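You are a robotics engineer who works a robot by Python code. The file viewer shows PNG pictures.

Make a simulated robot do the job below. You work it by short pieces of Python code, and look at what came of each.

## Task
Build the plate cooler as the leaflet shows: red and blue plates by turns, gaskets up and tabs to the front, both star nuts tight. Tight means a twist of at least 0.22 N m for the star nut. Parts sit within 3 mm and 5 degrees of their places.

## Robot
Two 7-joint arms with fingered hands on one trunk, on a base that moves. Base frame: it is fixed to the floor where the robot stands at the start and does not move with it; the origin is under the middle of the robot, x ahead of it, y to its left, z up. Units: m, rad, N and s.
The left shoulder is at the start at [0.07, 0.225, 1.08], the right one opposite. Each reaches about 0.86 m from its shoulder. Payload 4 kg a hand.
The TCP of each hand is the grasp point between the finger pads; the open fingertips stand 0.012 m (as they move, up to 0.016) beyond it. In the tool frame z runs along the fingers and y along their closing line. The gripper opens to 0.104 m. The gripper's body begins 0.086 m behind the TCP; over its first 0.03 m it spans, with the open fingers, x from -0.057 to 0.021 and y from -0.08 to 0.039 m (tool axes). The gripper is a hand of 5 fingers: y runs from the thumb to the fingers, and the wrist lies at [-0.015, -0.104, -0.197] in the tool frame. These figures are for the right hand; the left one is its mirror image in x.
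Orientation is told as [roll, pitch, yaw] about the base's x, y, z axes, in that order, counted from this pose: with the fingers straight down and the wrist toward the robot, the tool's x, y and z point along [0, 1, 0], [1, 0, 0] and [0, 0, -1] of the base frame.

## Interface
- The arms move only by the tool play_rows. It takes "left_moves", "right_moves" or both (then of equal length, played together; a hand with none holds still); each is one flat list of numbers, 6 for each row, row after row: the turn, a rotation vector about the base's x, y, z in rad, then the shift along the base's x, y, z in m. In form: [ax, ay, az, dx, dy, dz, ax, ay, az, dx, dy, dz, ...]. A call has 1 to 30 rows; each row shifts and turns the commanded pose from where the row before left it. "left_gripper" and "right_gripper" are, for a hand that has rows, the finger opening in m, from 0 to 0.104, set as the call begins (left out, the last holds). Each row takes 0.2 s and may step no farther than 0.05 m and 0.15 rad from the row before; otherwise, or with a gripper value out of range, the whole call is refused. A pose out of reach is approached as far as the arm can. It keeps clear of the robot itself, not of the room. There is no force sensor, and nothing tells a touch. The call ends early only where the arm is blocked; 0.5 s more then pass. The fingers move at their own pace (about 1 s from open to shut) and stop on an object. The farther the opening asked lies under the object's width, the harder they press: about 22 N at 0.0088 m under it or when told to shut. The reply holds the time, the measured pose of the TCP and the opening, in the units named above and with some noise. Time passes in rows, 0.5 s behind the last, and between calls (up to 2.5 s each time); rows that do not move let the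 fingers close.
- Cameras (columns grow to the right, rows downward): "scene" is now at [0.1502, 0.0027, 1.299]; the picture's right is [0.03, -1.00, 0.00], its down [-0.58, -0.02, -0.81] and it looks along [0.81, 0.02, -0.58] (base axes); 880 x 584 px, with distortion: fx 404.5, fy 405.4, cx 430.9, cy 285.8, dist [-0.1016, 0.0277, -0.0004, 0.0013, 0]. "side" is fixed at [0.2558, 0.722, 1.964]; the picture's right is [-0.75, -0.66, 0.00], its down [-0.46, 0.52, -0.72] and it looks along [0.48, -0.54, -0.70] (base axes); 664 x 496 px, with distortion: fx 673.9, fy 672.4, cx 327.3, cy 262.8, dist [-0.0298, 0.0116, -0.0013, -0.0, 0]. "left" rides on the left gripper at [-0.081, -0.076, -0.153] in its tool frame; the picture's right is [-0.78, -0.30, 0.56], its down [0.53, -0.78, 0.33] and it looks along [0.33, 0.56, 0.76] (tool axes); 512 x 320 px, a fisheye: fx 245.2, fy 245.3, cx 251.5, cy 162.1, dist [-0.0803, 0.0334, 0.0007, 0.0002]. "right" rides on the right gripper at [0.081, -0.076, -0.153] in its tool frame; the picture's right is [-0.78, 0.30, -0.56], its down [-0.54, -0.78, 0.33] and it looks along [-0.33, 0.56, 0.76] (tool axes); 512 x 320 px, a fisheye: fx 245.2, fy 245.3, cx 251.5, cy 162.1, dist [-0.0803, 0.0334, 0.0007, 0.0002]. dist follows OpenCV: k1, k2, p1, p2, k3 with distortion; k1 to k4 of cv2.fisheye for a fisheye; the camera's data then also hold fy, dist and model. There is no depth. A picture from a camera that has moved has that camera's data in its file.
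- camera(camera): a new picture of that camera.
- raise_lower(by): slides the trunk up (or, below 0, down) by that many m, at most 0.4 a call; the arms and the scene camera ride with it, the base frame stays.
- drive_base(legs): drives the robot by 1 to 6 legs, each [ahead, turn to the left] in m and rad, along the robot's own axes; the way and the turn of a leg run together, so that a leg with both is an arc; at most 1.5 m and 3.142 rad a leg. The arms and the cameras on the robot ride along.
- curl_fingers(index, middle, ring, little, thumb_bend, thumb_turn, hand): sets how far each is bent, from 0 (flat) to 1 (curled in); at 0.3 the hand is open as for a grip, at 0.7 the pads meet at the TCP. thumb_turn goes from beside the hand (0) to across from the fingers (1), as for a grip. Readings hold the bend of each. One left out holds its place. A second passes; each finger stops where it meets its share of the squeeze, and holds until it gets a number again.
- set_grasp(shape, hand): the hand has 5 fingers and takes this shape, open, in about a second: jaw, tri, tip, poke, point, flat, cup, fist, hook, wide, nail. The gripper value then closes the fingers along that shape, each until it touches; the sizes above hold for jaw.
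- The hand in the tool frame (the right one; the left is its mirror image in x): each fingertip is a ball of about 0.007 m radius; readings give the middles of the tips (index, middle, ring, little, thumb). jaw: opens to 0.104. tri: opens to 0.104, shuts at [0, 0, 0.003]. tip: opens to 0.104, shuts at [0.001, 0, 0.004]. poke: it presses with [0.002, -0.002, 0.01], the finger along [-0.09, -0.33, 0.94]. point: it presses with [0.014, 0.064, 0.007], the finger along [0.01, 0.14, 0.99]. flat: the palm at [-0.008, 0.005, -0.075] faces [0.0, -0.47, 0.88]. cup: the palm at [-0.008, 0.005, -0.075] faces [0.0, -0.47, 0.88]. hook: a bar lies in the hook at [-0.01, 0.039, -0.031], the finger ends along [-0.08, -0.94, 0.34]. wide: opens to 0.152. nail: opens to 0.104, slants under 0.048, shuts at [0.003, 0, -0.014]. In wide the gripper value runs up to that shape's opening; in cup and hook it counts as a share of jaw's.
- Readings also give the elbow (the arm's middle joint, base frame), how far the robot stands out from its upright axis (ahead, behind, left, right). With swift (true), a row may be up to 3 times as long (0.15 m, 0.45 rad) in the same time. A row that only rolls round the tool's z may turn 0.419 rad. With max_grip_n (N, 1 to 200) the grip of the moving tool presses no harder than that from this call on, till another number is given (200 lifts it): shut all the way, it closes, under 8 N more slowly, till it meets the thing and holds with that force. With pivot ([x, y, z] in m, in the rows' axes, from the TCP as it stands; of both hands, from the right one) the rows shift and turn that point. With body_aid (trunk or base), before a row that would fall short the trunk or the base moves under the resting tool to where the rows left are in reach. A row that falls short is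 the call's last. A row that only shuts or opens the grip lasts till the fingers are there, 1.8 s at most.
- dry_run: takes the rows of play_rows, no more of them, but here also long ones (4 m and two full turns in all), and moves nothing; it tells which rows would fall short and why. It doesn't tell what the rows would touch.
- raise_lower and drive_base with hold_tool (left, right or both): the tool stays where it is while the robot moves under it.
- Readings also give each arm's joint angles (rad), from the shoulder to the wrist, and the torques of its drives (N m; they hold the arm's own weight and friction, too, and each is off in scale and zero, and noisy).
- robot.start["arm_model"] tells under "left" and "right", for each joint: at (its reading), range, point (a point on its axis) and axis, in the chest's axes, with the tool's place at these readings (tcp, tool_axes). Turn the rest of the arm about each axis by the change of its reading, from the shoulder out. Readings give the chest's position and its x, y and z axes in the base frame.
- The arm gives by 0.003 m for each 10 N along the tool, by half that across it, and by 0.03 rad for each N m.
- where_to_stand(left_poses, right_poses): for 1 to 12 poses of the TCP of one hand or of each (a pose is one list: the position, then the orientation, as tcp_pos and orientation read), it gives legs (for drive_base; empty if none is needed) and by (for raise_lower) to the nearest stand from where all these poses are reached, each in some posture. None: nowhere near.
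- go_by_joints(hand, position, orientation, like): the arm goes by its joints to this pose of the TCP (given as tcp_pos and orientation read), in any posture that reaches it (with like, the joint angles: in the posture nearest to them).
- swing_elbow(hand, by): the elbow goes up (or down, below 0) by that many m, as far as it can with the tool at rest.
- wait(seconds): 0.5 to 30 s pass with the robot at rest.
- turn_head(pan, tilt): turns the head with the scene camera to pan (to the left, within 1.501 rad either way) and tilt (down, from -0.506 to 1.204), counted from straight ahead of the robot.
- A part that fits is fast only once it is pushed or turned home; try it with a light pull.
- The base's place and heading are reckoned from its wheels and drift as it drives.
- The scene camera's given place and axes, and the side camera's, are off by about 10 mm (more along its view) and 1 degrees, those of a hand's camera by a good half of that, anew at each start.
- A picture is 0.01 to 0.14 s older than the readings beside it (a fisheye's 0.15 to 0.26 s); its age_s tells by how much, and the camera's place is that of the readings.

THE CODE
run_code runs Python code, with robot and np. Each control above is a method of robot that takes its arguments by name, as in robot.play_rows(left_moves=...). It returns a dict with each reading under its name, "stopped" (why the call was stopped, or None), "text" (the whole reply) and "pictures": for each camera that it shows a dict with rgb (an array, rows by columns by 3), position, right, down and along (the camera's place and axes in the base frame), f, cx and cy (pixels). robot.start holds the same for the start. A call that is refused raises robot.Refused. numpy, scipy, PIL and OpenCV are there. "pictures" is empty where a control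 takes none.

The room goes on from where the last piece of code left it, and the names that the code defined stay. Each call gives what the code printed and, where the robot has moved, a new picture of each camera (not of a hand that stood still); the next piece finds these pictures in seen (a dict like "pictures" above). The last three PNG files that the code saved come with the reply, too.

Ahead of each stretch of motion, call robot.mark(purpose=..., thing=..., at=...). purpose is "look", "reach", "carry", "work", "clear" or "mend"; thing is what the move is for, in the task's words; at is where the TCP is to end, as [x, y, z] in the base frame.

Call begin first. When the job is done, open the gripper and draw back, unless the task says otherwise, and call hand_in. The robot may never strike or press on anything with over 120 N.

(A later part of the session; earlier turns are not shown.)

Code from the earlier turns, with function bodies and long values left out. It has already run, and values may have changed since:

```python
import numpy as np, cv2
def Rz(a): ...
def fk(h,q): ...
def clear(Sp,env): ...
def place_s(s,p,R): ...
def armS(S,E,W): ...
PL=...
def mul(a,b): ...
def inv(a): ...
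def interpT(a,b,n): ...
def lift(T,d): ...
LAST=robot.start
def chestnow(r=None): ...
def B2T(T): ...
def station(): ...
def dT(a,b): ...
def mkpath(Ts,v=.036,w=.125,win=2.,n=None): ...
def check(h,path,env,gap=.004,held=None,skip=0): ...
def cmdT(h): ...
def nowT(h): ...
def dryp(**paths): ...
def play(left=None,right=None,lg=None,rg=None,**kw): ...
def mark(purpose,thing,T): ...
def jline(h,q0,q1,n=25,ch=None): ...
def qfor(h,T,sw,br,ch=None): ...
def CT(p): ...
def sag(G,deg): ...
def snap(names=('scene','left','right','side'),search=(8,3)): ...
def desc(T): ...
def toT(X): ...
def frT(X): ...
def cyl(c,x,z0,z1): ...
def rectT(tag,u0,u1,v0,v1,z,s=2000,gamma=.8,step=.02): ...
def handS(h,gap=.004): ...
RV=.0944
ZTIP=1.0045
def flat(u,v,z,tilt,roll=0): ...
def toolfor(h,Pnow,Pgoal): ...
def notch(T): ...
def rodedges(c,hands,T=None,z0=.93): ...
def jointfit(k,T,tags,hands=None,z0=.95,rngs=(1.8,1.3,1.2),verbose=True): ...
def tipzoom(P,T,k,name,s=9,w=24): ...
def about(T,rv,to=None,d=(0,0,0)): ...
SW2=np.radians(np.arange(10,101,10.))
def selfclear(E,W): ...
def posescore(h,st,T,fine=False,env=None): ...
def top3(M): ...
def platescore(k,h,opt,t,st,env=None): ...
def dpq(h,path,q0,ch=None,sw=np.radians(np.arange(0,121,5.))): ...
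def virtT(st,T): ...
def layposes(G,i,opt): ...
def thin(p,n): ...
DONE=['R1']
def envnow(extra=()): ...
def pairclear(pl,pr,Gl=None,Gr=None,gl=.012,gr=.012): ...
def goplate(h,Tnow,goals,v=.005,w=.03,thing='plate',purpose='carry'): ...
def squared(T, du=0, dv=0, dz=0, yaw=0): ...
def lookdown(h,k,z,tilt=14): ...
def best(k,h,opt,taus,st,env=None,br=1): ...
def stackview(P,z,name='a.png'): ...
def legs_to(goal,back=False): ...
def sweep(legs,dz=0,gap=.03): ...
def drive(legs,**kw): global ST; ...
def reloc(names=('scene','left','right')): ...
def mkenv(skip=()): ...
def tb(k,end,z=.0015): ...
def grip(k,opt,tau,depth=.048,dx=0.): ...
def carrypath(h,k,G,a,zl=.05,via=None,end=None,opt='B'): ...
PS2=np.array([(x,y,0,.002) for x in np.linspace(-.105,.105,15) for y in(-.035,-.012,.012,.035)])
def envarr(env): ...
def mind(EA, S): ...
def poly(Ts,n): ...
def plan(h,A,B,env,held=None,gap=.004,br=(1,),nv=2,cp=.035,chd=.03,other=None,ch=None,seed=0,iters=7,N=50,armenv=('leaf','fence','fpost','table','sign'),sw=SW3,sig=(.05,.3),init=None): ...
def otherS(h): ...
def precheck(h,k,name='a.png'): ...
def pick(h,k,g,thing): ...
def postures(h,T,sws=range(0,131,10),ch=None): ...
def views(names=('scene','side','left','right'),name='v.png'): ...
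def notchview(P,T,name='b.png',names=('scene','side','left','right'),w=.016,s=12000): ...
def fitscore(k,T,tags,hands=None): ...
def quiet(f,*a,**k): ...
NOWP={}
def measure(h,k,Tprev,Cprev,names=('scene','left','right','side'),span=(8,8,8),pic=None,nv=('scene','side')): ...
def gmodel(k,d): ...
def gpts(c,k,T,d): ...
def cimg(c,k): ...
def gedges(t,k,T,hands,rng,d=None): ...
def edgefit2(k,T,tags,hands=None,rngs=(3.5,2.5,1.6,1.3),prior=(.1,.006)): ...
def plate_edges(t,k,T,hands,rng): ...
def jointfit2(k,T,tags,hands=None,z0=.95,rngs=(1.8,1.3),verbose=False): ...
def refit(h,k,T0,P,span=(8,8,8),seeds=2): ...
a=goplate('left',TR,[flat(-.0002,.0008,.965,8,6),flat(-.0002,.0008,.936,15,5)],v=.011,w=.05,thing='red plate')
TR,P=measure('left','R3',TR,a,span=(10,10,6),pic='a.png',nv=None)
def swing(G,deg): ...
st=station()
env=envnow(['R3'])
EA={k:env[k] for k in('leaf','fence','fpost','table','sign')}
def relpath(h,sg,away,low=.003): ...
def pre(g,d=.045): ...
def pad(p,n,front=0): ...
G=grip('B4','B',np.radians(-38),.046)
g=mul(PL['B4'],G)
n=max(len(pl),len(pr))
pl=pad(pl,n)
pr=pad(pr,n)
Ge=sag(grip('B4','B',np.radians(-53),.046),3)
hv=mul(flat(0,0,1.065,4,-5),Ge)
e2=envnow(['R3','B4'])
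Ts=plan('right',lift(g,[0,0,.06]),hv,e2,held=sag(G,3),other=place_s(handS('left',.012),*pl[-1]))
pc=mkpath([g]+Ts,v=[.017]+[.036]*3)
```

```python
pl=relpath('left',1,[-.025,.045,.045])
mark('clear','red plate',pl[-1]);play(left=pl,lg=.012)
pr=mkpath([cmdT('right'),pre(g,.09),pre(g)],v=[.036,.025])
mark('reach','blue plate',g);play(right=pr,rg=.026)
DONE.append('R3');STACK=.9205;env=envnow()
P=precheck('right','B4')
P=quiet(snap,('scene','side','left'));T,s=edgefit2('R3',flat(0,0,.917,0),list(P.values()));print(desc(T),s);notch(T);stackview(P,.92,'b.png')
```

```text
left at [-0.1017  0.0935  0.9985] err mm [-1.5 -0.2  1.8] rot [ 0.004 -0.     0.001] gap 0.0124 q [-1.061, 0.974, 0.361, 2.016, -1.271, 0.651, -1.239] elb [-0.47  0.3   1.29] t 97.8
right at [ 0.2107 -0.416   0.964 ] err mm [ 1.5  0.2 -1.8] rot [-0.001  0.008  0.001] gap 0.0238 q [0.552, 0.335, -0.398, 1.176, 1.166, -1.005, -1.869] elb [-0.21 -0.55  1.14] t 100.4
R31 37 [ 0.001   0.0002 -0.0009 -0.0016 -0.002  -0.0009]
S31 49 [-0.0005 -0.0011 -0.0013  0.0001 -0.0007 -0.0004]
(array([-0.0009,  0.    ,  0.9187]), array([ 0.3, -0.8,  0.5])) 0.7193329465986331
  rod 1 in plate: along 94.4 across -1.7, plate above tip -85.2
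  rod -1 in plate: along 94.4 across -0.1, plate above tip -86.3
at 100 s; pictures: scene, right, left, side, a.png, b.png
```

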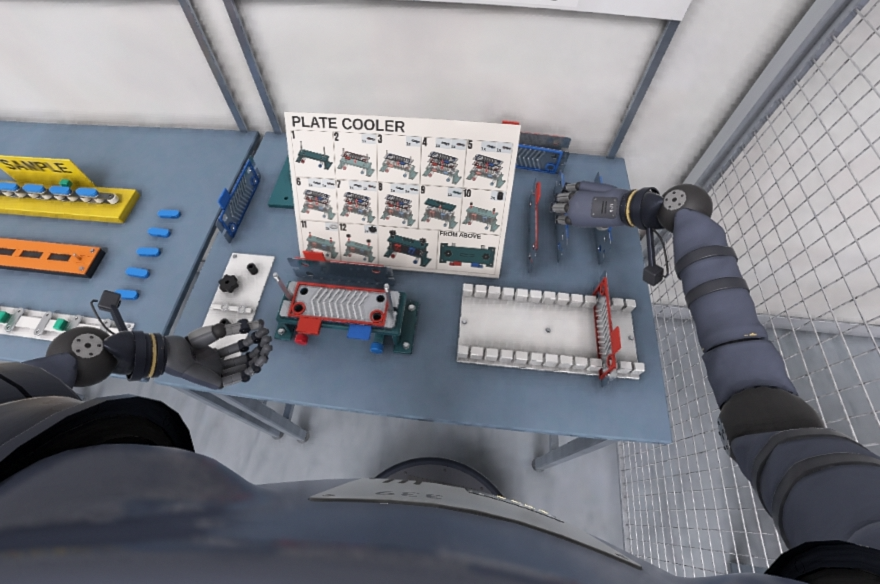

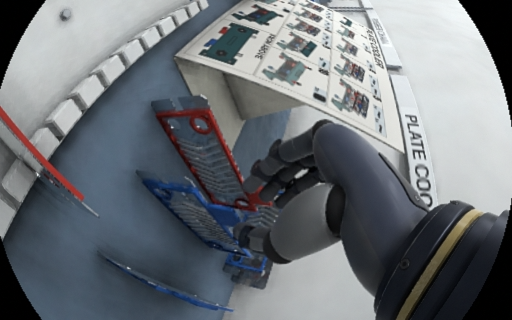

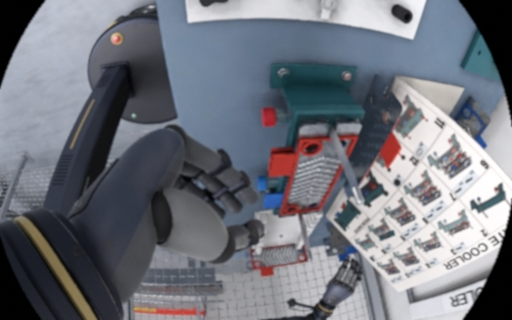

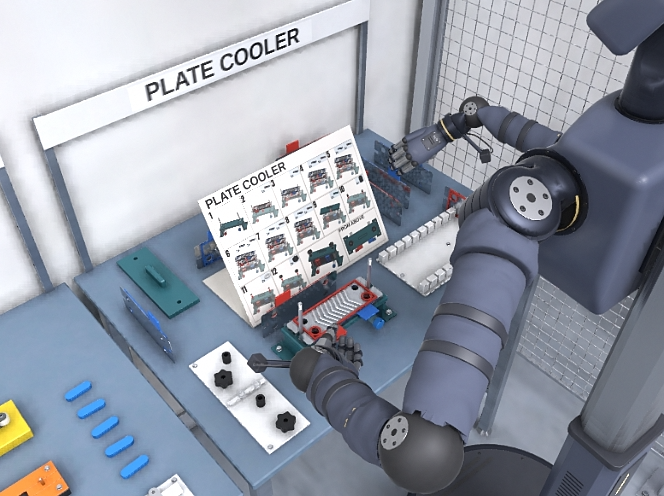

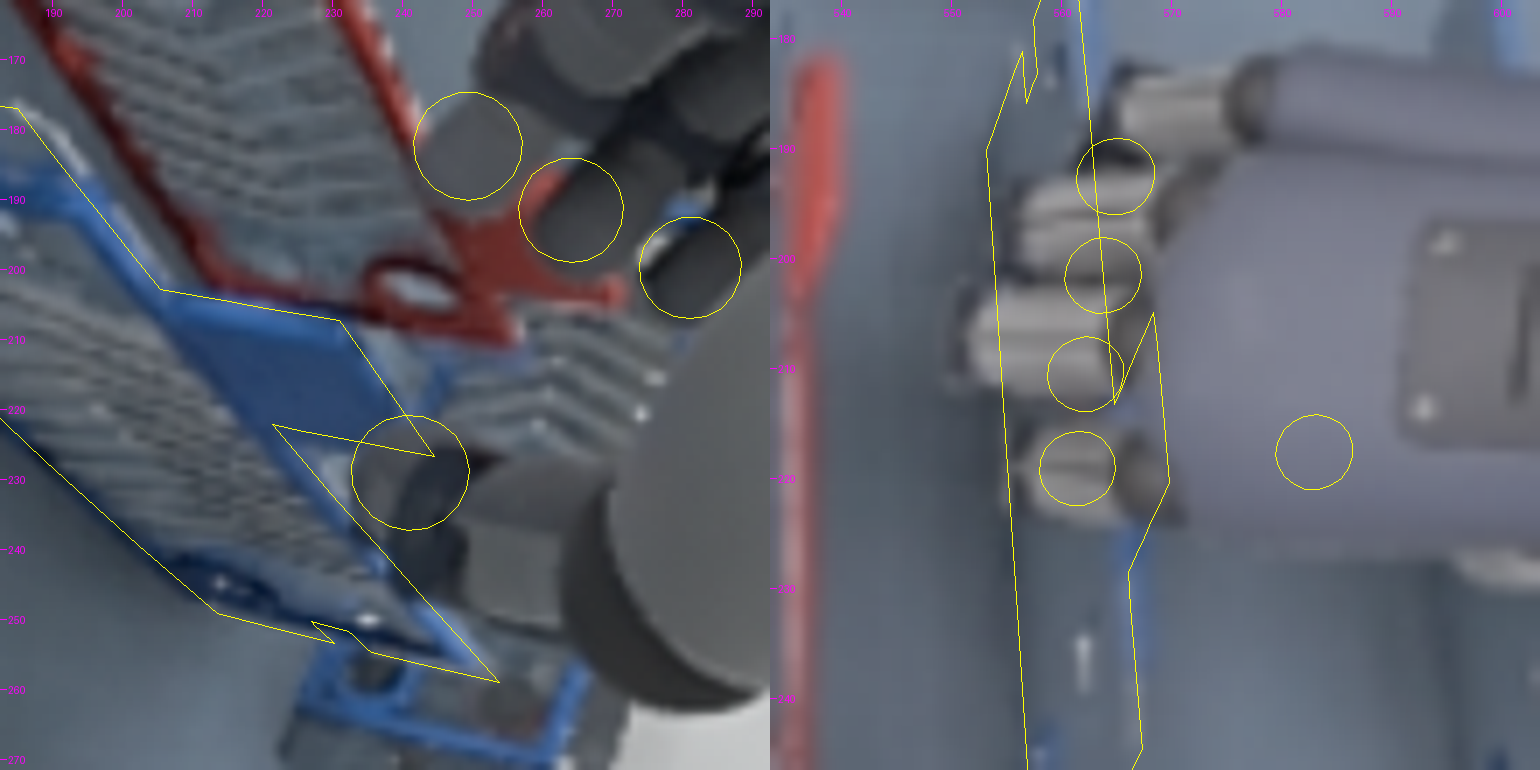

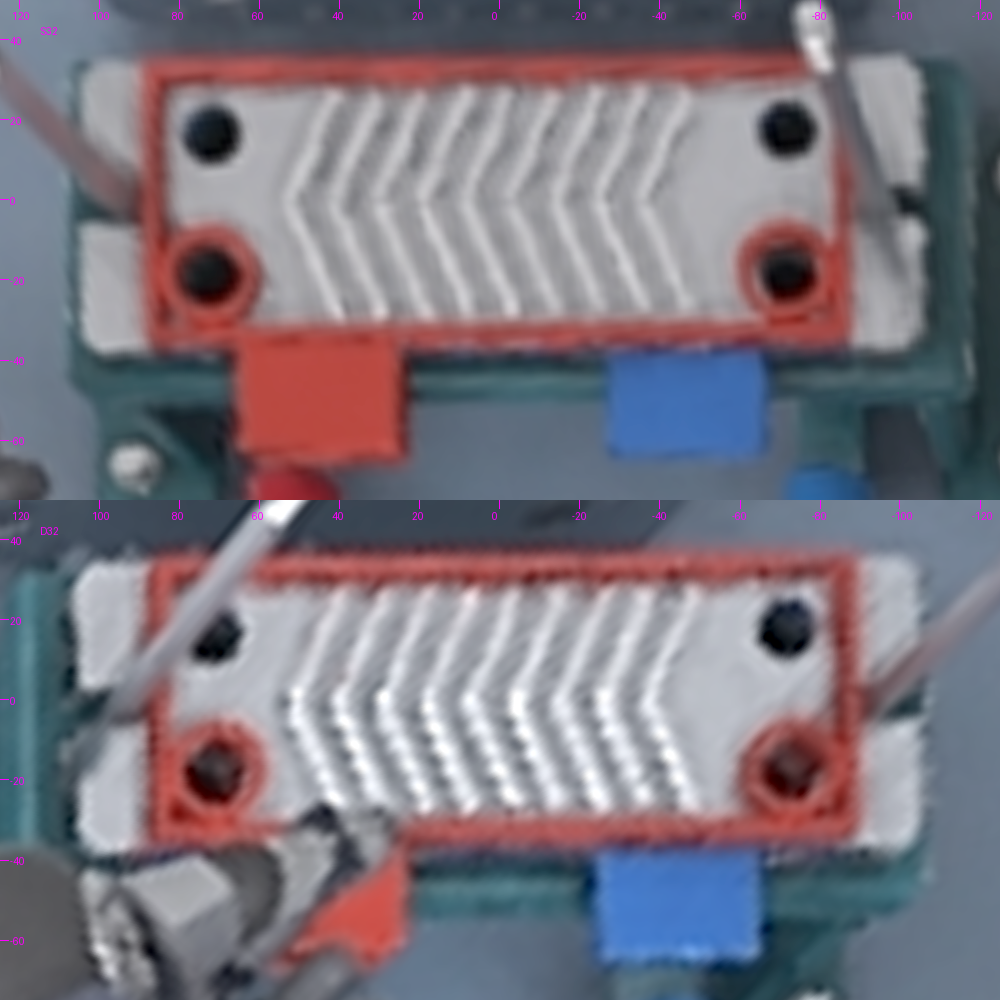

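```python
STACK=.9227;env=envnow(['B4'])
hv=mul(flat(0,0,1.065,4,-5),Ge);Gmid=sag(grip('B4','B',np.radians(-46),.046),3)
Ts=plan('right',lift(g,[0,0,.085]),hv,env,held=Gmid,other=otherS('left'),cp=.05)
pc=mkpath([g]+Ts,v=[.017]+[.036]*3)
c=[check('right',pc,env,.004,x,skip=5) for x in(sag(G,3),Ge)];print(len(pc),c)
d=dryp(right=[cmdT('right')]+thin(pc,26)+[mul(flat(0,0,z,t,-6),Ge) for z,t in((1.0,4),(.94,15))]);print(d)
assert d.startswith('every') and min(x[1][0] for x in c)>.015
pick('right','B4',g,'blue plate')
mark('carry','blue plate',hv);play(right=pc);NOWP['right']=nowT('right')[0]-cmdT('right')[0]
TB,P=measure('right','B4',flat(0,0,1.065,4,-5),hv,span=(16,16,24),pic='a.png',nv=None)
```

```text
plan rows 20 hand 0.062 plate 0.056 other 0.083 joint 0.29
29 [((np.float64(0.0624), 'rodR', 26), (np.float64(0.0494), 'rodL', 28)), ((np.float64(0.0624), 'rodR', 26), (np.float64(0.0362), 'table', 6))]
every row is in reach
right at [ 0.2365 -0.4139  0.9304] err mm [-0.5  2.   0. ] rot [-0.002  0.003 -0.001] gap 0.0238 q [0.646, 0.25, -0.394, 0.892, 1.22, -0.946, -2.059] elb [-0.18 -0.53  1.15] t 101.7
right at [ 0.2365 -0.414   0.9304] err mm [-0.4  1.9  0. ] rot [-0.004  0.005  0.001] gap 0.0 q [0.646, 0.25, -0.394, 0.892, 1.22, -0.946, -2.061] elb [-0.18 -0.53  1.15] t 103.4
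[[0.0063, 0.0061, 0.004], [-0.01, 0.0045, 0.0029], [-0.0271, 0.0038, 0.0008], [-0.0431, 0.0028, -0.0123], [-0.0005, -0.008, 0.0032]]
right at [-0.046  -0.0473  1.0727] err mm [ 1.7 -0.3 -0.4] rot [-0.001  0.    -0.002] gap 0.0 q [0.625, 0.138, -1.422, 1.984, 0.234, -1.25, -2.51] elb [-0.18 -0.48  1.13] t 109.5
scores [(0.71, 1.0573), (0.71, 1.0573), (0.19, 1.0578)]
joint [('S33', '90:0.06', '280:0.17', '9:0.27'), ('L33', '82:0.07', '224:0.11', '36:0.21'), ('R33', '56:0.04', '209:0.25', '20:0.35'), ('D33', '0:0.00', '280:0.11', '28:0.15')]
plate (array([-0.0052,  0.0046,  1.0562]), array([-8. ,  8.3,  7.6])) moved in hand [-5.2  4.6 -8.8] [-2.7  4.7  7.7]
  rod 1 in plate: along 89.2 across -18.2, plate above tip 37.5
  rod -1 in plate: along 99.7 across 9.1, plate above tip 65.9
at 109 s; pictures: scene, right, side, a.png
```

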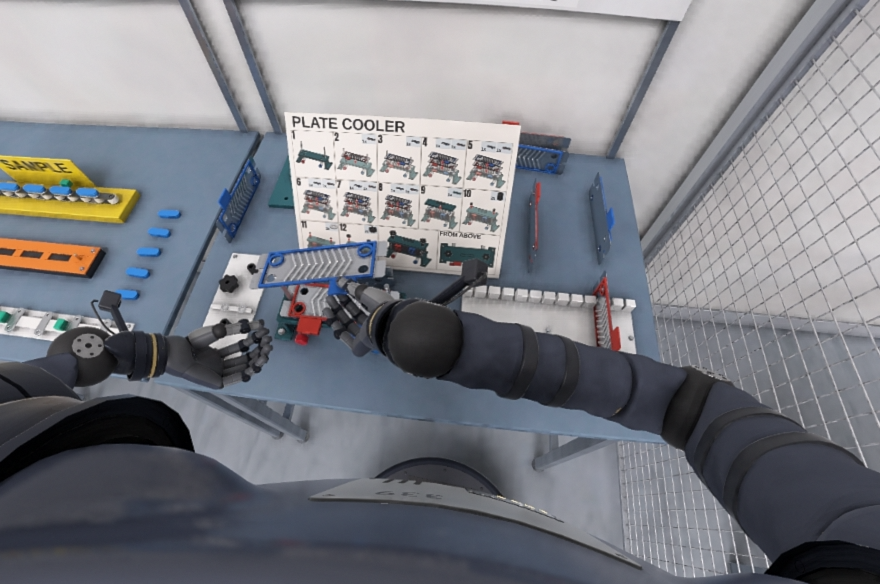

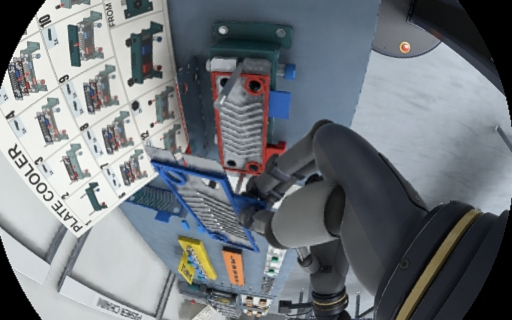

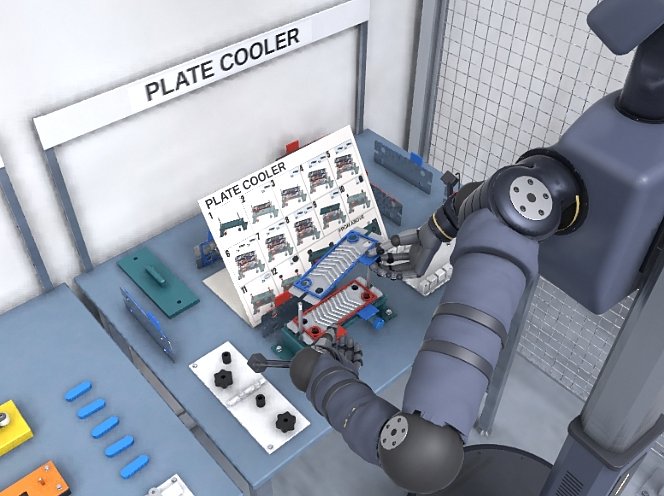

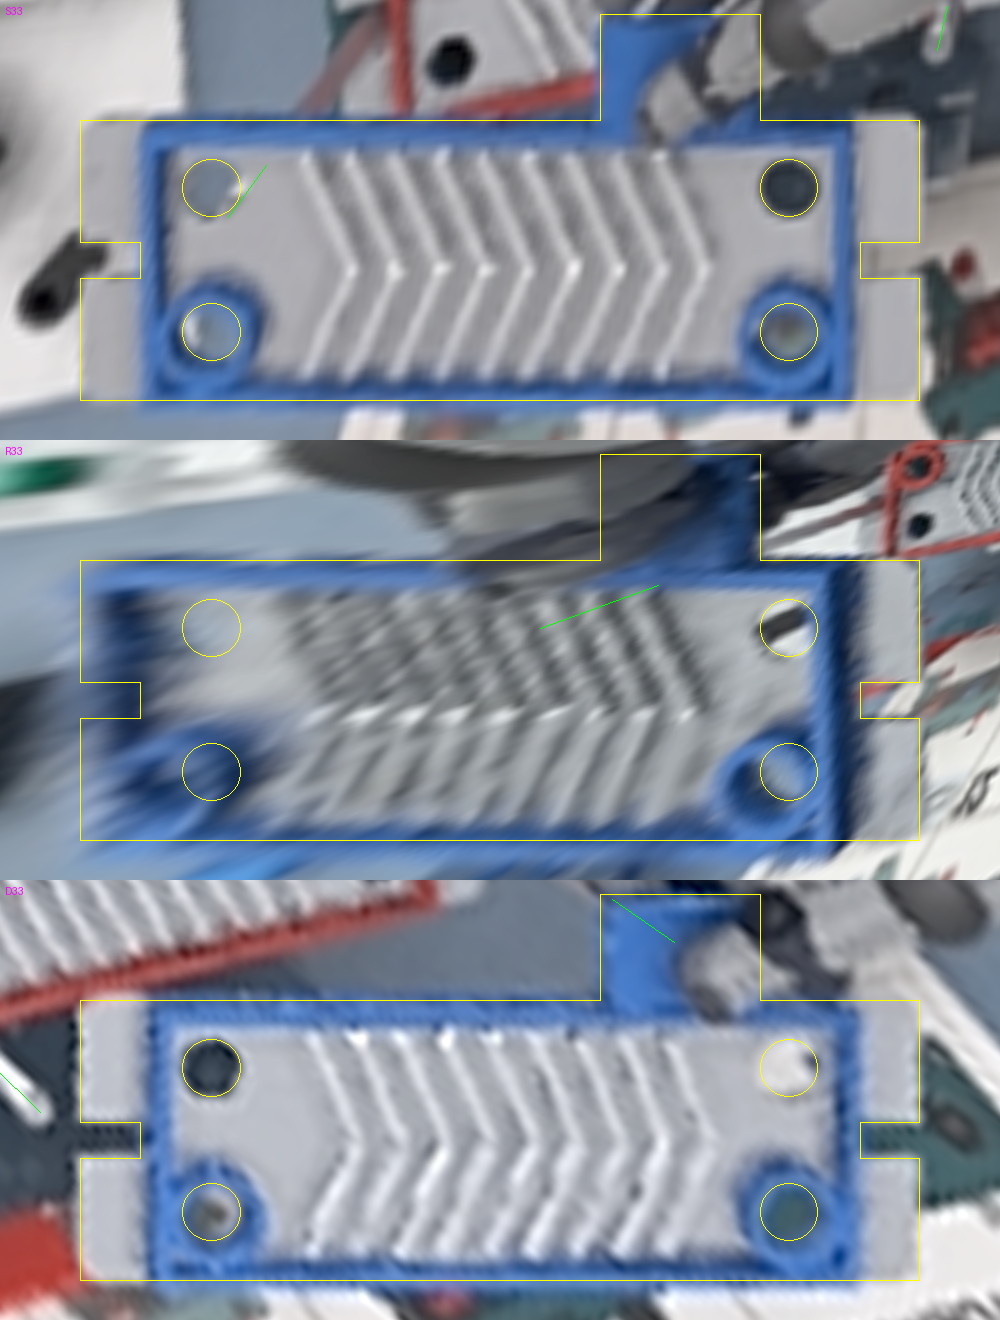

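```python
a=goplate('right',TB,[flat(-.0002,-.0005,1.028,4,-7),flat(-.0002,-.0005,1.0205,4,-7)],v=[.015,.006],w=.06,thing='blue plate')
TB,P=measure('right','B4',TB,a,span=(6,6,6),nv=None)
```

```text
5 rows (np.float64(0.0754), 'tabB', 5) every row is in reach
right at [-0.0488 -0.0452  1.0334] err mm [1.5 0.8 0.4] rot [-0.002 -0.004 -0.   ] gap 0.0 q [0.51, 0.112, -1.499, 1.883, -0.072, -1.199, -2.37] elb [-0.22 -0.47  1.11] t 110.7
scores [(0.69, 1.0222), (0.69, 1.0222), (0.69, 1.0222)]
joint [('S34', '96:0.08', '285:0.18', '0:0.00'), ('L34', '72:0.09', '236:0.17', '25:0.20'), ('R34', '70:0.06', '215:0.25', '18:0.14'), ('D34', '0:0.00', '282:0.10', '11:0.13')]
plate (array([0.002 , 0.0004, 1.0214]), array([-7.3,  3.8,  0.1])) moved in hand [ 2.3 -0.2 -0. ] [-0.3 -0.2  0.4]
  rod 1 in plate: along 94.7 across 1.4, plate above tip 4.9
  rod -1 in plate: along 95.6 across 2.6, plate above tip 29.2
at 111 s; pictures: scene, right, side
```

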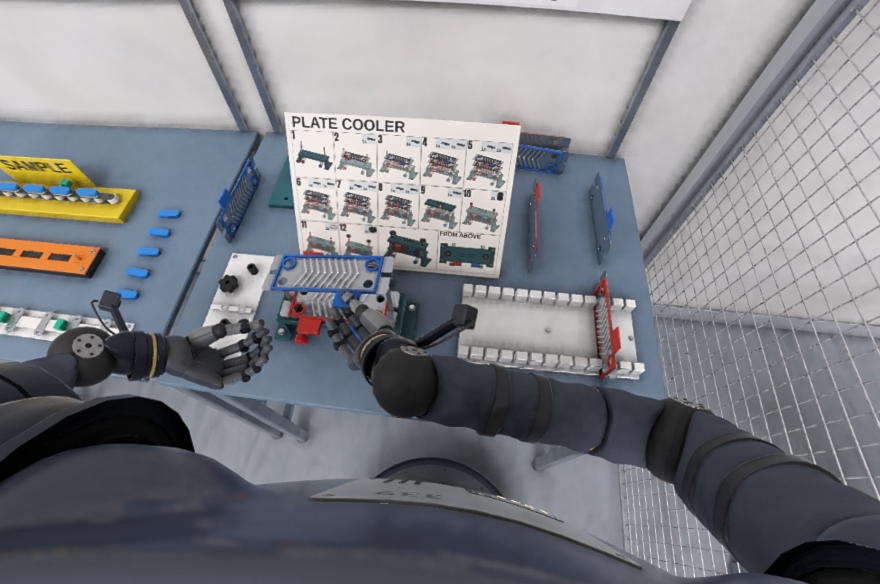

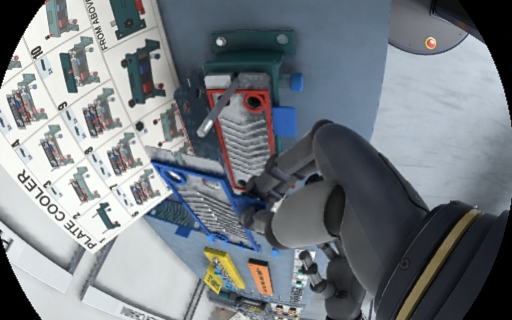

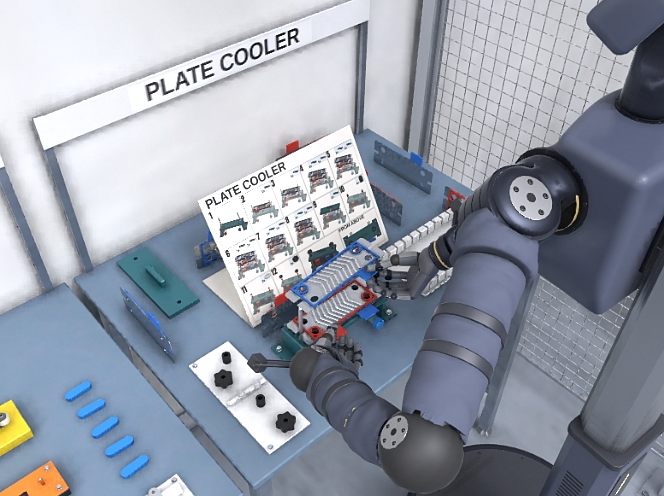

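```python
def far(h,k,T,below=.007,du=-.0002):
    sg=1 if k[0]=='R' else -1;n=T[1][:,2];X=np.array([0,-sg*RV,0.]);hz=((T[0]-X)@n)/n[2]-ZTIP
    a=goplate(h,T,[squared(T,du,.0005*sg,min(0,.003-hz)),squared(T,du,.0005*sg,-hz-below)],v=[.004,.005],thing=('red' if sg>0 else 'blue')+' plate')
    return measure(h,k,T,a,span=(6,6,6))
def near(h,k,T,below=.008,du=-.0002,dv=.0004):
    sg=1 if k[0]=='R' else -1;n=T[1][:,2];X=np.array([0,sg*RV,0.]);hz=((T[0]-X)@n)/n[2]-ZTIP
    a=goplate(h,T,[squared(T,du,dv*sg,min(0,.006-hz)),squared(T,du,dv*sg,-hz-below)],v=[.007,.006],thing=('red' if sg>0 else 'blue')+' plate')
    return measure(h,k,T,a,span=(6,6,6))
TB,P=far('right','B4',TB)
```

```text
4 rows (np.float64(0.0643), 'tabB', 4) every row is in reach
right at [-0.0525 -0.0455  1.0217] err mm [0.3 1.2 0.6] rot [ 0.001  0.    -0.003] gap 0.0 q [0.494, 0.117, -1.51, 1.861, -0.094, -1.171, -2.351] elb [-0.22 -0.47  1.11] t 111.9
scores [(0.74, 1.0088), (0.73, 1.0089), (0.73, 1.0088)]
joint [('S35', '96:0.06', '285:0.11', '0:0.00'), ('L35', '80:0.08', '239:0.16', '13:0.34'), ('R35', '66:0.06', '210:0.23', '20:0.12'), ('D35', '0:0.00', '282:0.10', '7:0.19')]
plate (array([-0.0009, -0.    ,  1.0078]), array([-7.2,  4.6, -0.1])) moved in hand [ 0.6  0.1 -1.8] [0.2 0.8 0.1]
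  rod 1 in plate: along 95.2 across -1.2, plate above tip -8.6
  rod -1 in plate: along 95.1 across -0.5, plate above tip 15.2
at 112 s; pictures: scene, right, side, b.png
```

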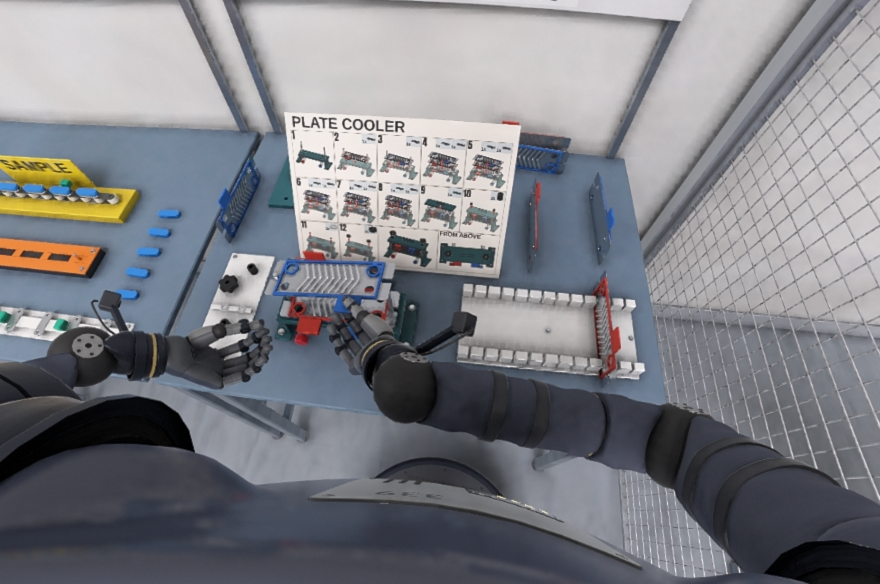

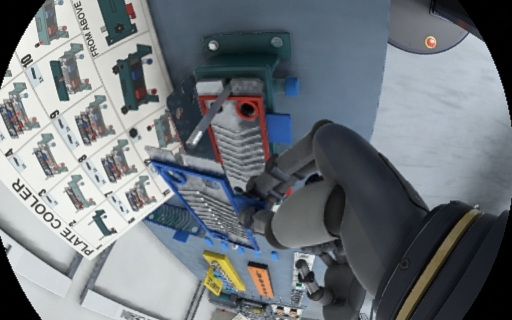

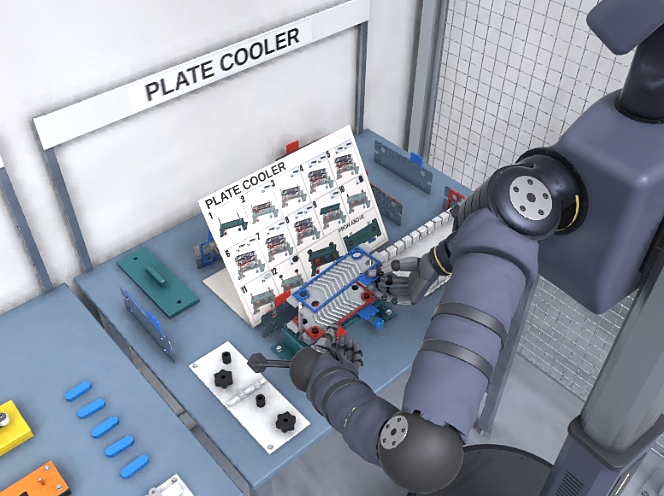

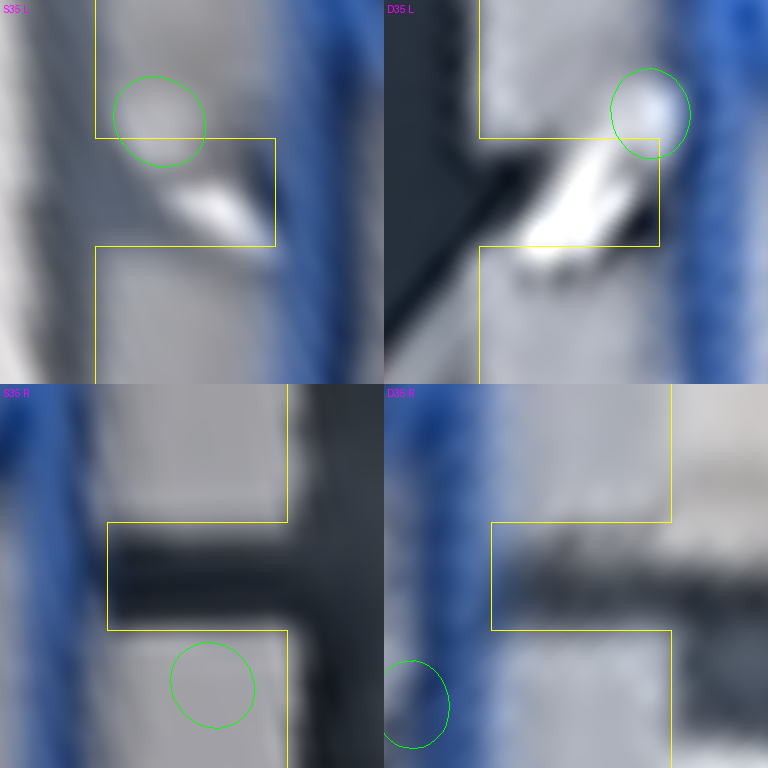

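```python
TB,P=near('right','B4',TB,du=-.0003,dv=.0003)
```

```text
5 rows (np.float64(0.042), 'tabB', 5) every row is in reach
right at [-0.051  -0.0464  0.997 ] err mm [ 1.4  0.4 -0.9] rot [ 0.003 -0.     0.002] gap 0.0 q [0.464, 0.12, -1.513, 1.798, -0.127, -1.103, -2.344] elb [-0.23 -0.47  1.1 ] t 113.4
scores [(0.72, 0.9854), (0.72, 0.9854), (0.72, 0.9854)]
joint [('S36', '98:0.06', '285:0.11', '11:0.18'), ('L36', '86:0.06', '242:0.11', '12:0.23'), ('R36', '58:0.06', '212:0.21', '26:0.16'), ('D36', '0:0.00', '283:0.10', '10:0.35')]
plate (array([-0.0007, -0.0004,  0.985 ]), array([-8.8,  3.5, -0.5])) moved in hand [-1.5  0.7  1.9] [-1.6 -1.1 -0.1]
  rod 1 in plate: along 95.9 across -0.2, plate above tip -34.1
  rod -1 in plate: along 95.1 across -1.1, plate above tip -5.0
at 113 s; pictures: scene, right, side, b.png
```

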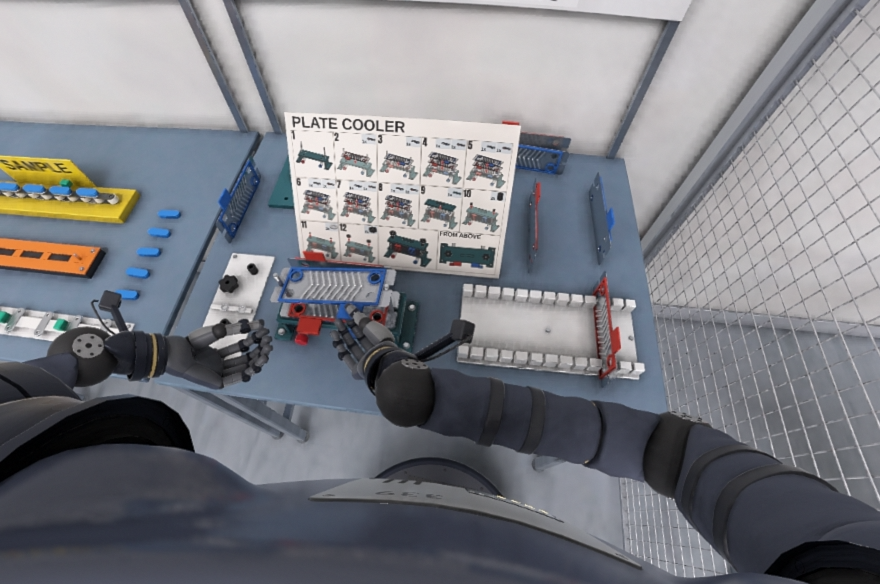

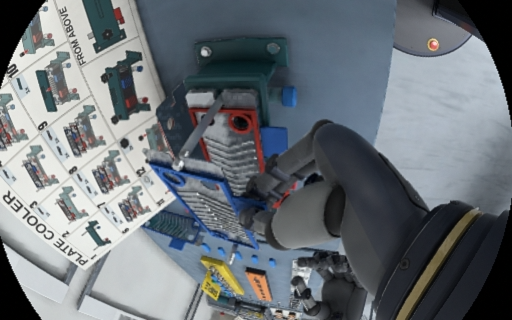

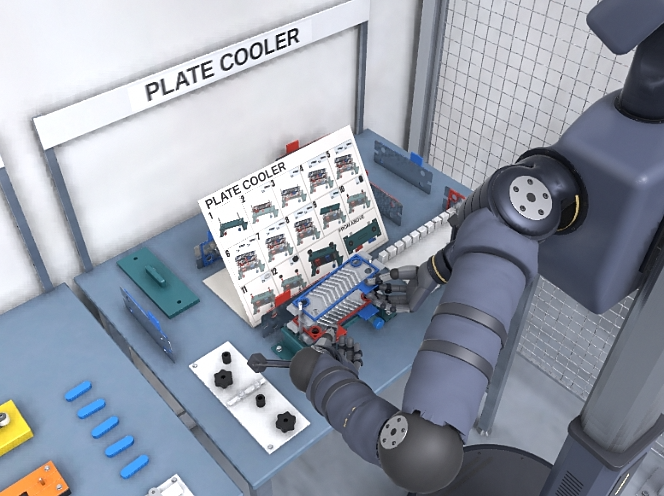

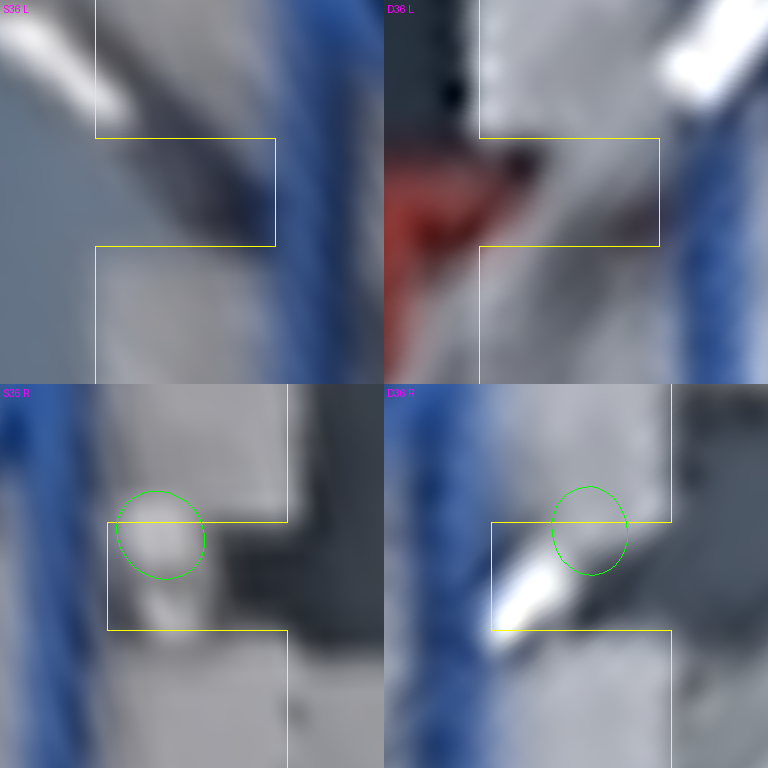

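```python
def down(h,k,T,du=-.0005,tilt=15,roll=5,dv=.0006):
    sg=1 if k[0]=='R' else -1;z=STACK+.019
    a=goplate(h,T,[flat(du,dv*sg,(T[0][2]+z)/2,8,(roll+1.5)*sg),flat(du,dv*sg,z,tilt,roll*sg)],v=.011,w=.05,thing=('red' if sg>0 else 'blue')+' plate')
    return measure(h,k,T,a,span=(10,10,6),nv=None)
TB,P=down('right','B4',TB,du=-.0008)
```

```text
6 rows (np.float64(0.0102), 'tabB', 6) every row is in reach
right at [-0.0494 -0.0451  0.9614] err mm [ 0.8  2.  -0.3] rot [ 0.002 -0.002  0.002] gap 0.0 q [0.468, 0.131, -1.471, 1.719, 0.079, -0.997, -2.325] elb [-0.23 -0.47  1.1 ] t 115.0
scores [(0.7, 0.9448), (0.7, 0.9447), (0.7, 0.9447)]
joint [('S37', '96:0.06', '309:0.11', '39:0.21'), ('L37', '92:0.08', '238:0.11', '34:0.26'), ('R37', '40:0.06', '216:0.19', '36:0.15'), ('D37', '0:0.00', '277:0.10', '29:0.11')]
plate (array([-0.0008, -0.0001,  0.944 ]), array([-2.6, 14.7, -0.2])) moved in hand [ 0.6 -1.1  1.6] [ 2.4 -0.3  0.2]
  rod 1 in plate: along 94.6 across -1.1, plate above tip -65.0
  rod -1 in plate: along 94.4 across -0.6, plate above tip -56.4
at 115 s; pictures: scene, right, side
```

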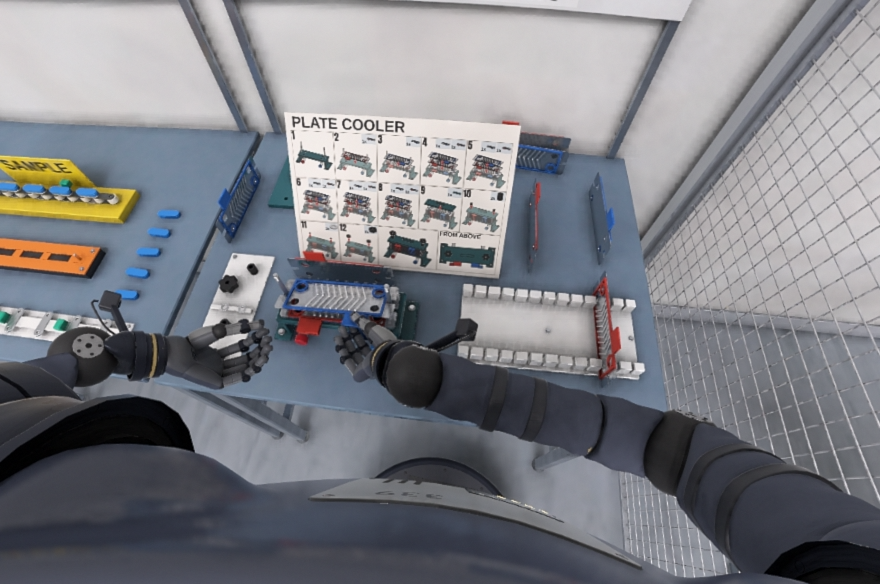

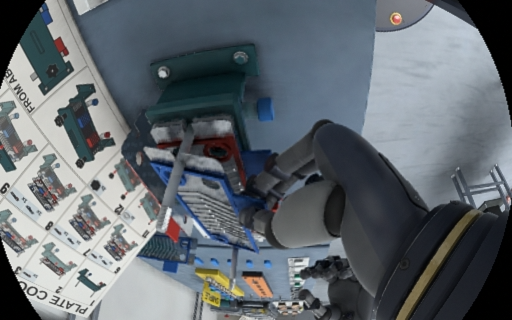

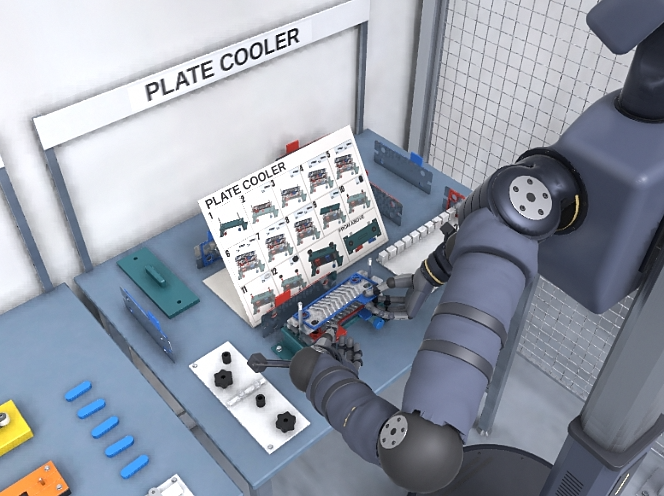

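```python
env=envnow(['B4'])
G5=grip('B5','B',np.radians(-40),.046);g5=mul(PL['B5'],G5)
G4=grip('R4','B',np.radians(38),.046);g4=mul(PL['R4'],G4)
print(g5[0],g4[0])
rel=relpath('right',-1,[-.02,-.04,.04])
Tsr=plan('right',rel[-1],pre(g5,.10),env,gap=.026,other=otherS('left'),chd=.04)
pr=mkpath(Tsr+[pre(g5)],v=[.04]*3+[.025]);print(len(pr),check('right',pr,env,.026),dryp(right=thin(rel,4)+thin(pr,26)))
postures('right',pre(g5),range(10,101,15))
postures('left',pre(g4),range(30,121,10))
print(LAST['left_joint angles'])
```

```text
[ 0.2429 -0.5041  0.9303] [-0.0261 -0.4851  0.9354]
plan rows 16 hand 0.059 plate None other 0.131 joint 0.39
22 ((np.float64(0.0187), 'B5t', 21), (9, None, 0)) every row is in reach
10 [ 0.56  0.27  0.01  1.02 -2.07  1.23  0.93] | [ 1.08 -1.23 -2.21] [0.67 0.67] [-0.2  -0.54  1.14]
25 [ 0.57  0.39 -0.23  1.02 -1.86  1.11  0.99] | [ 1.28 -1.11 -2.15] [0.79 0.79] [-0.21 -0.57  1.15]
40 [ 0.62  0.51 -0.48  1.02 -1.65  0.98  1.02] | [ 1.49 -0.98 -2.12] [0.91 0.88] [-0.21 -0.6   1.17]
55 [ 0.71  0.61 -0.76  1.02 -1.42  0.85  1.01] | [ 1.72 -0.85 -2.13] [1.01 0.87] [-0.2  -0.63  1.19]
70 [ 0.83  0.68 -1.06  1.02 -1.15  0.72  0.96] | [ 1.99 -0.72 -2.18] [1.08 0.82] [-0.19 -0.65  1.22]
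85 [ 0.98  0.72 -1.39  1.02 -0.84  0.61  0.84] | [ 2.31 -0.61 -2.3 ] [1.13 0.56] [-0.18 -0.66  1.25]
100 [ 1.15  0.73 -1.73  1.02 -0.44  0.53  0.65] | [ 2.7  -0.53 -2.49] [0.83 0.17] [-0.16 -0.66  1.29]
30 [ 0.31 -0.21 -1.19  1.46  2.95  0.96  2.75] | [-0.19 -0.96 -0.39] [-0.09  0.19] [-0.25 -0.08  1.1 ]
40 [ 0.42 -0.17 -1.31  1.46  3.    0.98  2.89] | [-0.14 -0.98 -0.25] [-0.14  0.23] [-0.21 -0.08  1.1 ]
50 [ 0.53 -0.15 -1.42  1.46  3.05  0.99  3.03] | [-0.09 -0.99 -0.11] [-0.19  0.25] [-0.18 -0.07  1.12]
60 [ 0.64 -0.14 -1.54  1.46  3.1   1.   -3.11] | [-0.04 -1.    0.03] [-0.24  0.26] [-0.15 -0.07  1.14]
70 [ 0.76 -0.14 -1.65  1.46 -3.13  1.   -2.97] | [ 0.01 -1.    0.18] [-0.27  0.26] [-0.13 -0.07  1.16]
80 [ 0.87 -0.16 -1.77  1.46 -3.08  1.   -2.82] | [ 0.06 -1.    0.32] [-0.22  0.24] [-0.11 -0.08  1.19]
90 [ 0.98 -0.19 -1.88  1.46 -3.03  0.99 -2.68] | [ 0.11 -0.99  0.46] [-0.17  0.21] [-0.09 -0.09  1.21]
100 [ 1.09 -0.23 -2.    1.46 -2.99  0.97 -2.54] | [ 0.16 -0.97  0.6 ] [-0.12  0.17] [-0.07 -0.1   1.24]
110 [ 1.19 -0.28 -2.1   1.46 -2.94  0.95 -2.4 ] | [ 0.2  -0.95  0.75] [-0.08  0.12] [-0.07 -0.12  1.27]
120 [ 1.29 -0.34 -2.21  1.46 -2.9   0.93 -2.25] | [ 0.24 -0.93  0.89] [-0.04  0.06] [-0.06 -0.14  1.3 ]
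[-1.052, 0.974, 0.351, 2.011, -1.271, 0.649, -1.243]
at 115 s; pictures: scene, side
```

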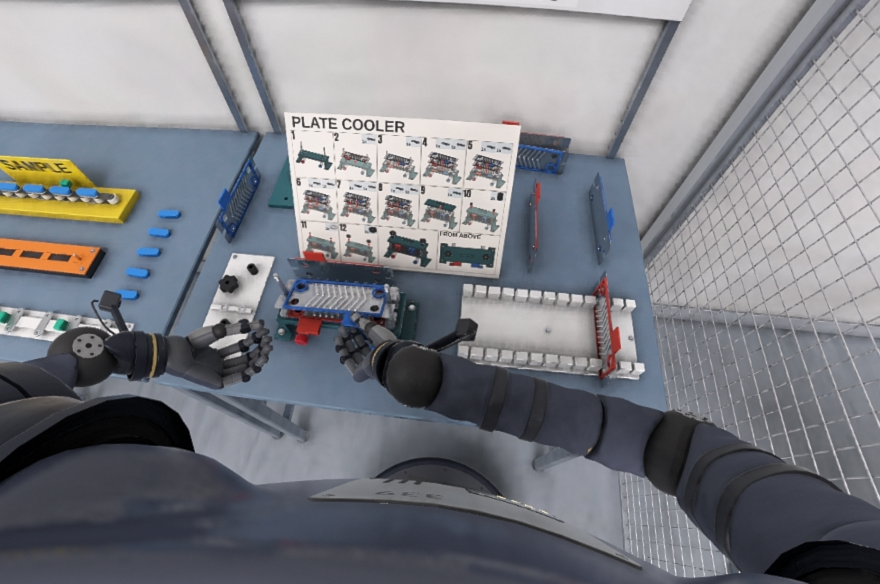

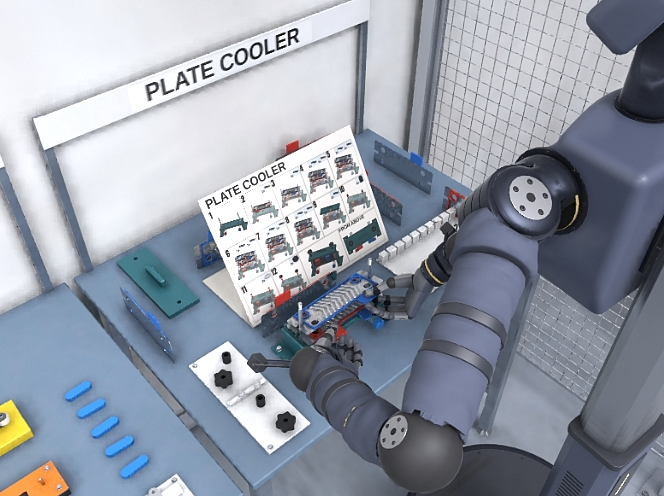

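```python
def armat(h,T,sw,br=1,gap=.026):
    q,m=qfor(h,T,sw,br);ch=B2T(chestnow());_,_,Pj,_=fk(h,q);w=lambda x:ch[0]+ch[1]@x
    return np.r_[place_s(handS(h,gap),*T),armS(w(Pj[1]),w(Pj[3]),w(Pj[5]))]
def sdist(A,B): return float((np.linalg.norm(A[:,None,:3]-B[None,:,:3],axis=-1)-A[:,None,3]-B[None,:,3]).min())
def jcheck(h,q0,q1,env,G=None,other=None,gap=.026):
    p,arm=jline(h,q0,q1);c=check(h,p,env,gap,G);A,B=p[0][0],p[-1][0];X=np.array([x[0] for x in p]);t=np.clip((X-A)@(B-A)/((B-A)@(B-A)),0,1)
    ca=min(clear(a,env) for a in arm);o=9 if other is None else min(sdist(np.r_[place_s(handS(h,gap),*x),a] if G is None else np.r_[place_s(handS(h,gap),*x),a,place_s(PS2,*mul(x,inv(G)))],other) for x,a in zip(p,arm))
    return dict(hand=c[0],plate=c[1],arm=(round(ca[0],3),ca[1]),other=round(o,3),dev=np.linalg.norm(X-A-t[:,None]*(B-A),axis=1).max().round(3),z=(X[:,2].min().round(3),X[:,2].max().round(3)),rot=round(sum(dT(a,b)[1] for a,b in zip(p[:-1],p[1:])),2),dq=abs(np.array(q1)-q0).max().round(2))
RS=np.r_[armat('right',pre(g5),25),armat('right',pre(g5),60)]
q0=np.array(LAST['left_joint angles']);e1=envnow(['B4']);e2=envnow(['B4','R4'])
for sw in(50,70,90):
    for d in(.045,.1):
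        q1,m=qfor('left',pre(g4,d),sw,1);print(sw,d,jcheck('left',q0,q1,e1,None,RS))
print('at grasp',sdist(np.r_[armat('left',g4,70),place_s(PS2,*PL['R4'])],RS),sdist(np.r_[armat('left',lift(g4,[0,0,.085]),70),place_s(PS2,*lift(PL['R4'],[0,0,.085]))],RS))
Ge4=sag(grip('R4','B',np.radians(50),.046),6);hv4=mul(flat(0,0,1.055,4,5),Ge4)
qa,_=qfor('left',lift(g4,[0,0,.085]),70,1)
for sw in(40,60,80):
    for br in(0,1):
        qb,m=qfor('left',hv4,sw,br);print(sw,br,qb.round(2),jcheck('left',qa,qb,e2,Ge4,RS,.004))
```

```text
50 0.045 {'hand': (np.float64(-0.0296), 'stand', 11), 'plate': (9, None, 0), 'arm': (np.float64(0.073), 'tabB'), 'other': 0.051, 'dev': np.float64(0.147), 'z': (np.float64(0.898), np.float64(0.999)), 'rot': 2.57, 'dq': np.float64(1.77)}
50 0.1 {'hand': (np.float64(-0.0172), 'stack', 10), 'plate': (9, None, 0), 'arm': (np.float64(0.091), 'tabB'), 'other': 0.02, 'dev': np.float64(0.155), 'z': (np.float64(0.928), np.float64(1.014)), 'rot': 2.66, 'dq': np.float64(1.82)}
70 0.045 {'hand': (np.float64(-0.0211), 'stack', 9), 'plate': (9, None, 0), 'arm': (np.float64(0.072), 'tabB'), 'other': 0.051, 'dev': np.float64(0.14), 'z': (np.float64(0.92), np.float64(0.999)), 'rot': 2.7, 'dq': np.float64(2.01)}
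70 0.1 {'hand': (np.float64(-0.0142), 'rodR', 11), 'plate': (9, None, 0), 'arm': (np.float64(0.088), 'rodR'), 'other': 0.02, 'dev': np.float64(0.157), 'z': (np.float64(0.952), np.float64(1.017)), 'rot': 2.81, 'dq': np.float64(2.01)}
90 0.045 {'hand': (np.float64(-0.0106), 'rodR', 10), 'plate': (9, None, 0), 'arm': (np.float64(0.075), 'tabB'), 'other': 0.046, 'dev': np.float64(0.13), 'z': (np.float64(0.941), np.float64(0.999)), 'rot': 2.92, 'dq': np.float64(2.24)}
90 0.1 {'hand': (np.float64(-0.0118), 'rodR', 8), 'plate': (9, None, 0), 'arm': (np.float64(0.082), 'rodR'), 'other': 0.013, 'dev': np.float64(0.157), 'z': (np.float64(0.972), np.float64(1.041)), 'rot': 3.07, 'dq': np.float64(2.22)}
at grasp 0.06767653161357506 0.017524540703300135
40 0 [-0.61  0.54  0.44  2.29 -1.98  1.25 -0.76] {'hand': (np.float64(0.0363), 'rodR', 14), 'plate': (np.float64(0.0397), 'rodR', 24), 'arm': (np.float64(0.107), 'rodR'), 'other': -0.013, 'dev': np.float64(0.233), 'z': (np.float64(1.02), np.float64(1.214)), 'rot': 3.54, 'dq': np.float64(2.31)}
40 1 [-0.61  0.54  0.44  2.29  1.16 -1.25  2.39] {'hand': (np.float64(-0.009), 'rodR', 18), 'plate': (np.float64(-0.0191), 'rack', 4), 'arm': (np.float64(0.107), 'rodR'), 'other': 0.025, 'dev': np.float64(0.041), 'z': (np.float64(1.016), np.float64(1.063)), 'rot': 4.12, 'dq': np.float64(2.31)}
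60 0 [-0.77  0.82  0.38  2.29 -1.91  0.94 -0.62] {'hand': (np.float64(0.0079), 'rodR', 13), 'plate': (np.float64(-0.005), 'leaf', 10), 'arm': (np.float64(0.085), 'rodR'), 'other': -0.007, 'dev': np.float64(0.175), 'z': (np.float64(1.02), np.float64(1.128)), 'rot': 3.28, 'dq': np.float64(2.04)}
60 1 [-0.77  0.82  0.38  2.29  1.23 -0.94  2.52] {'hand': (np.float64(-0.01), 'rodR', 15), 'plate': (np.float64(-0.0195), 'rack', 5), 'arm': (np.float64(0.085), 'rodR'), 'other': 0.025, 'dev': np.float64(0.066), 'z': (np.float64(0.978), np.float64(1.063)), 'rot': 4.12, 'dq': np.float64(2.44)}
80 0 [-0.97  1.11  0.38  2.29 -1.9   0.63 -0.47] {'hand': (np.float64(0.0185), 'rodR', 15), 'plate': (np.float64(-0.006), 'leaf', 10), 'arm': (np.float64(0.075), 'rodR'), 'other': 0.015, 'dev': np.float64(0.145), 'z': (np.float64(1.02), np.float64(1.071)), 'rot': 3.12, 'dq': np.float64(2.02)}
80 1 [-0.97  1.11  0.38  2.29  1.25 -0.63  2.67] {'hand': (np.float64(-0.0102), 'tabB', 16), 'plate': (np.float64(-0.0194), 'rack', 4), 'arm': (np.float64(0.075), 'rodR'), 'other': 0.025, 'dev': np.float64(0.107), 'z': (np.float64(0.938), np.float64(1.063)), 'rot': 4.12, 'dq': np.float64(2.59)}
at 115 s; pictures: none, as the robot has not moved
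```

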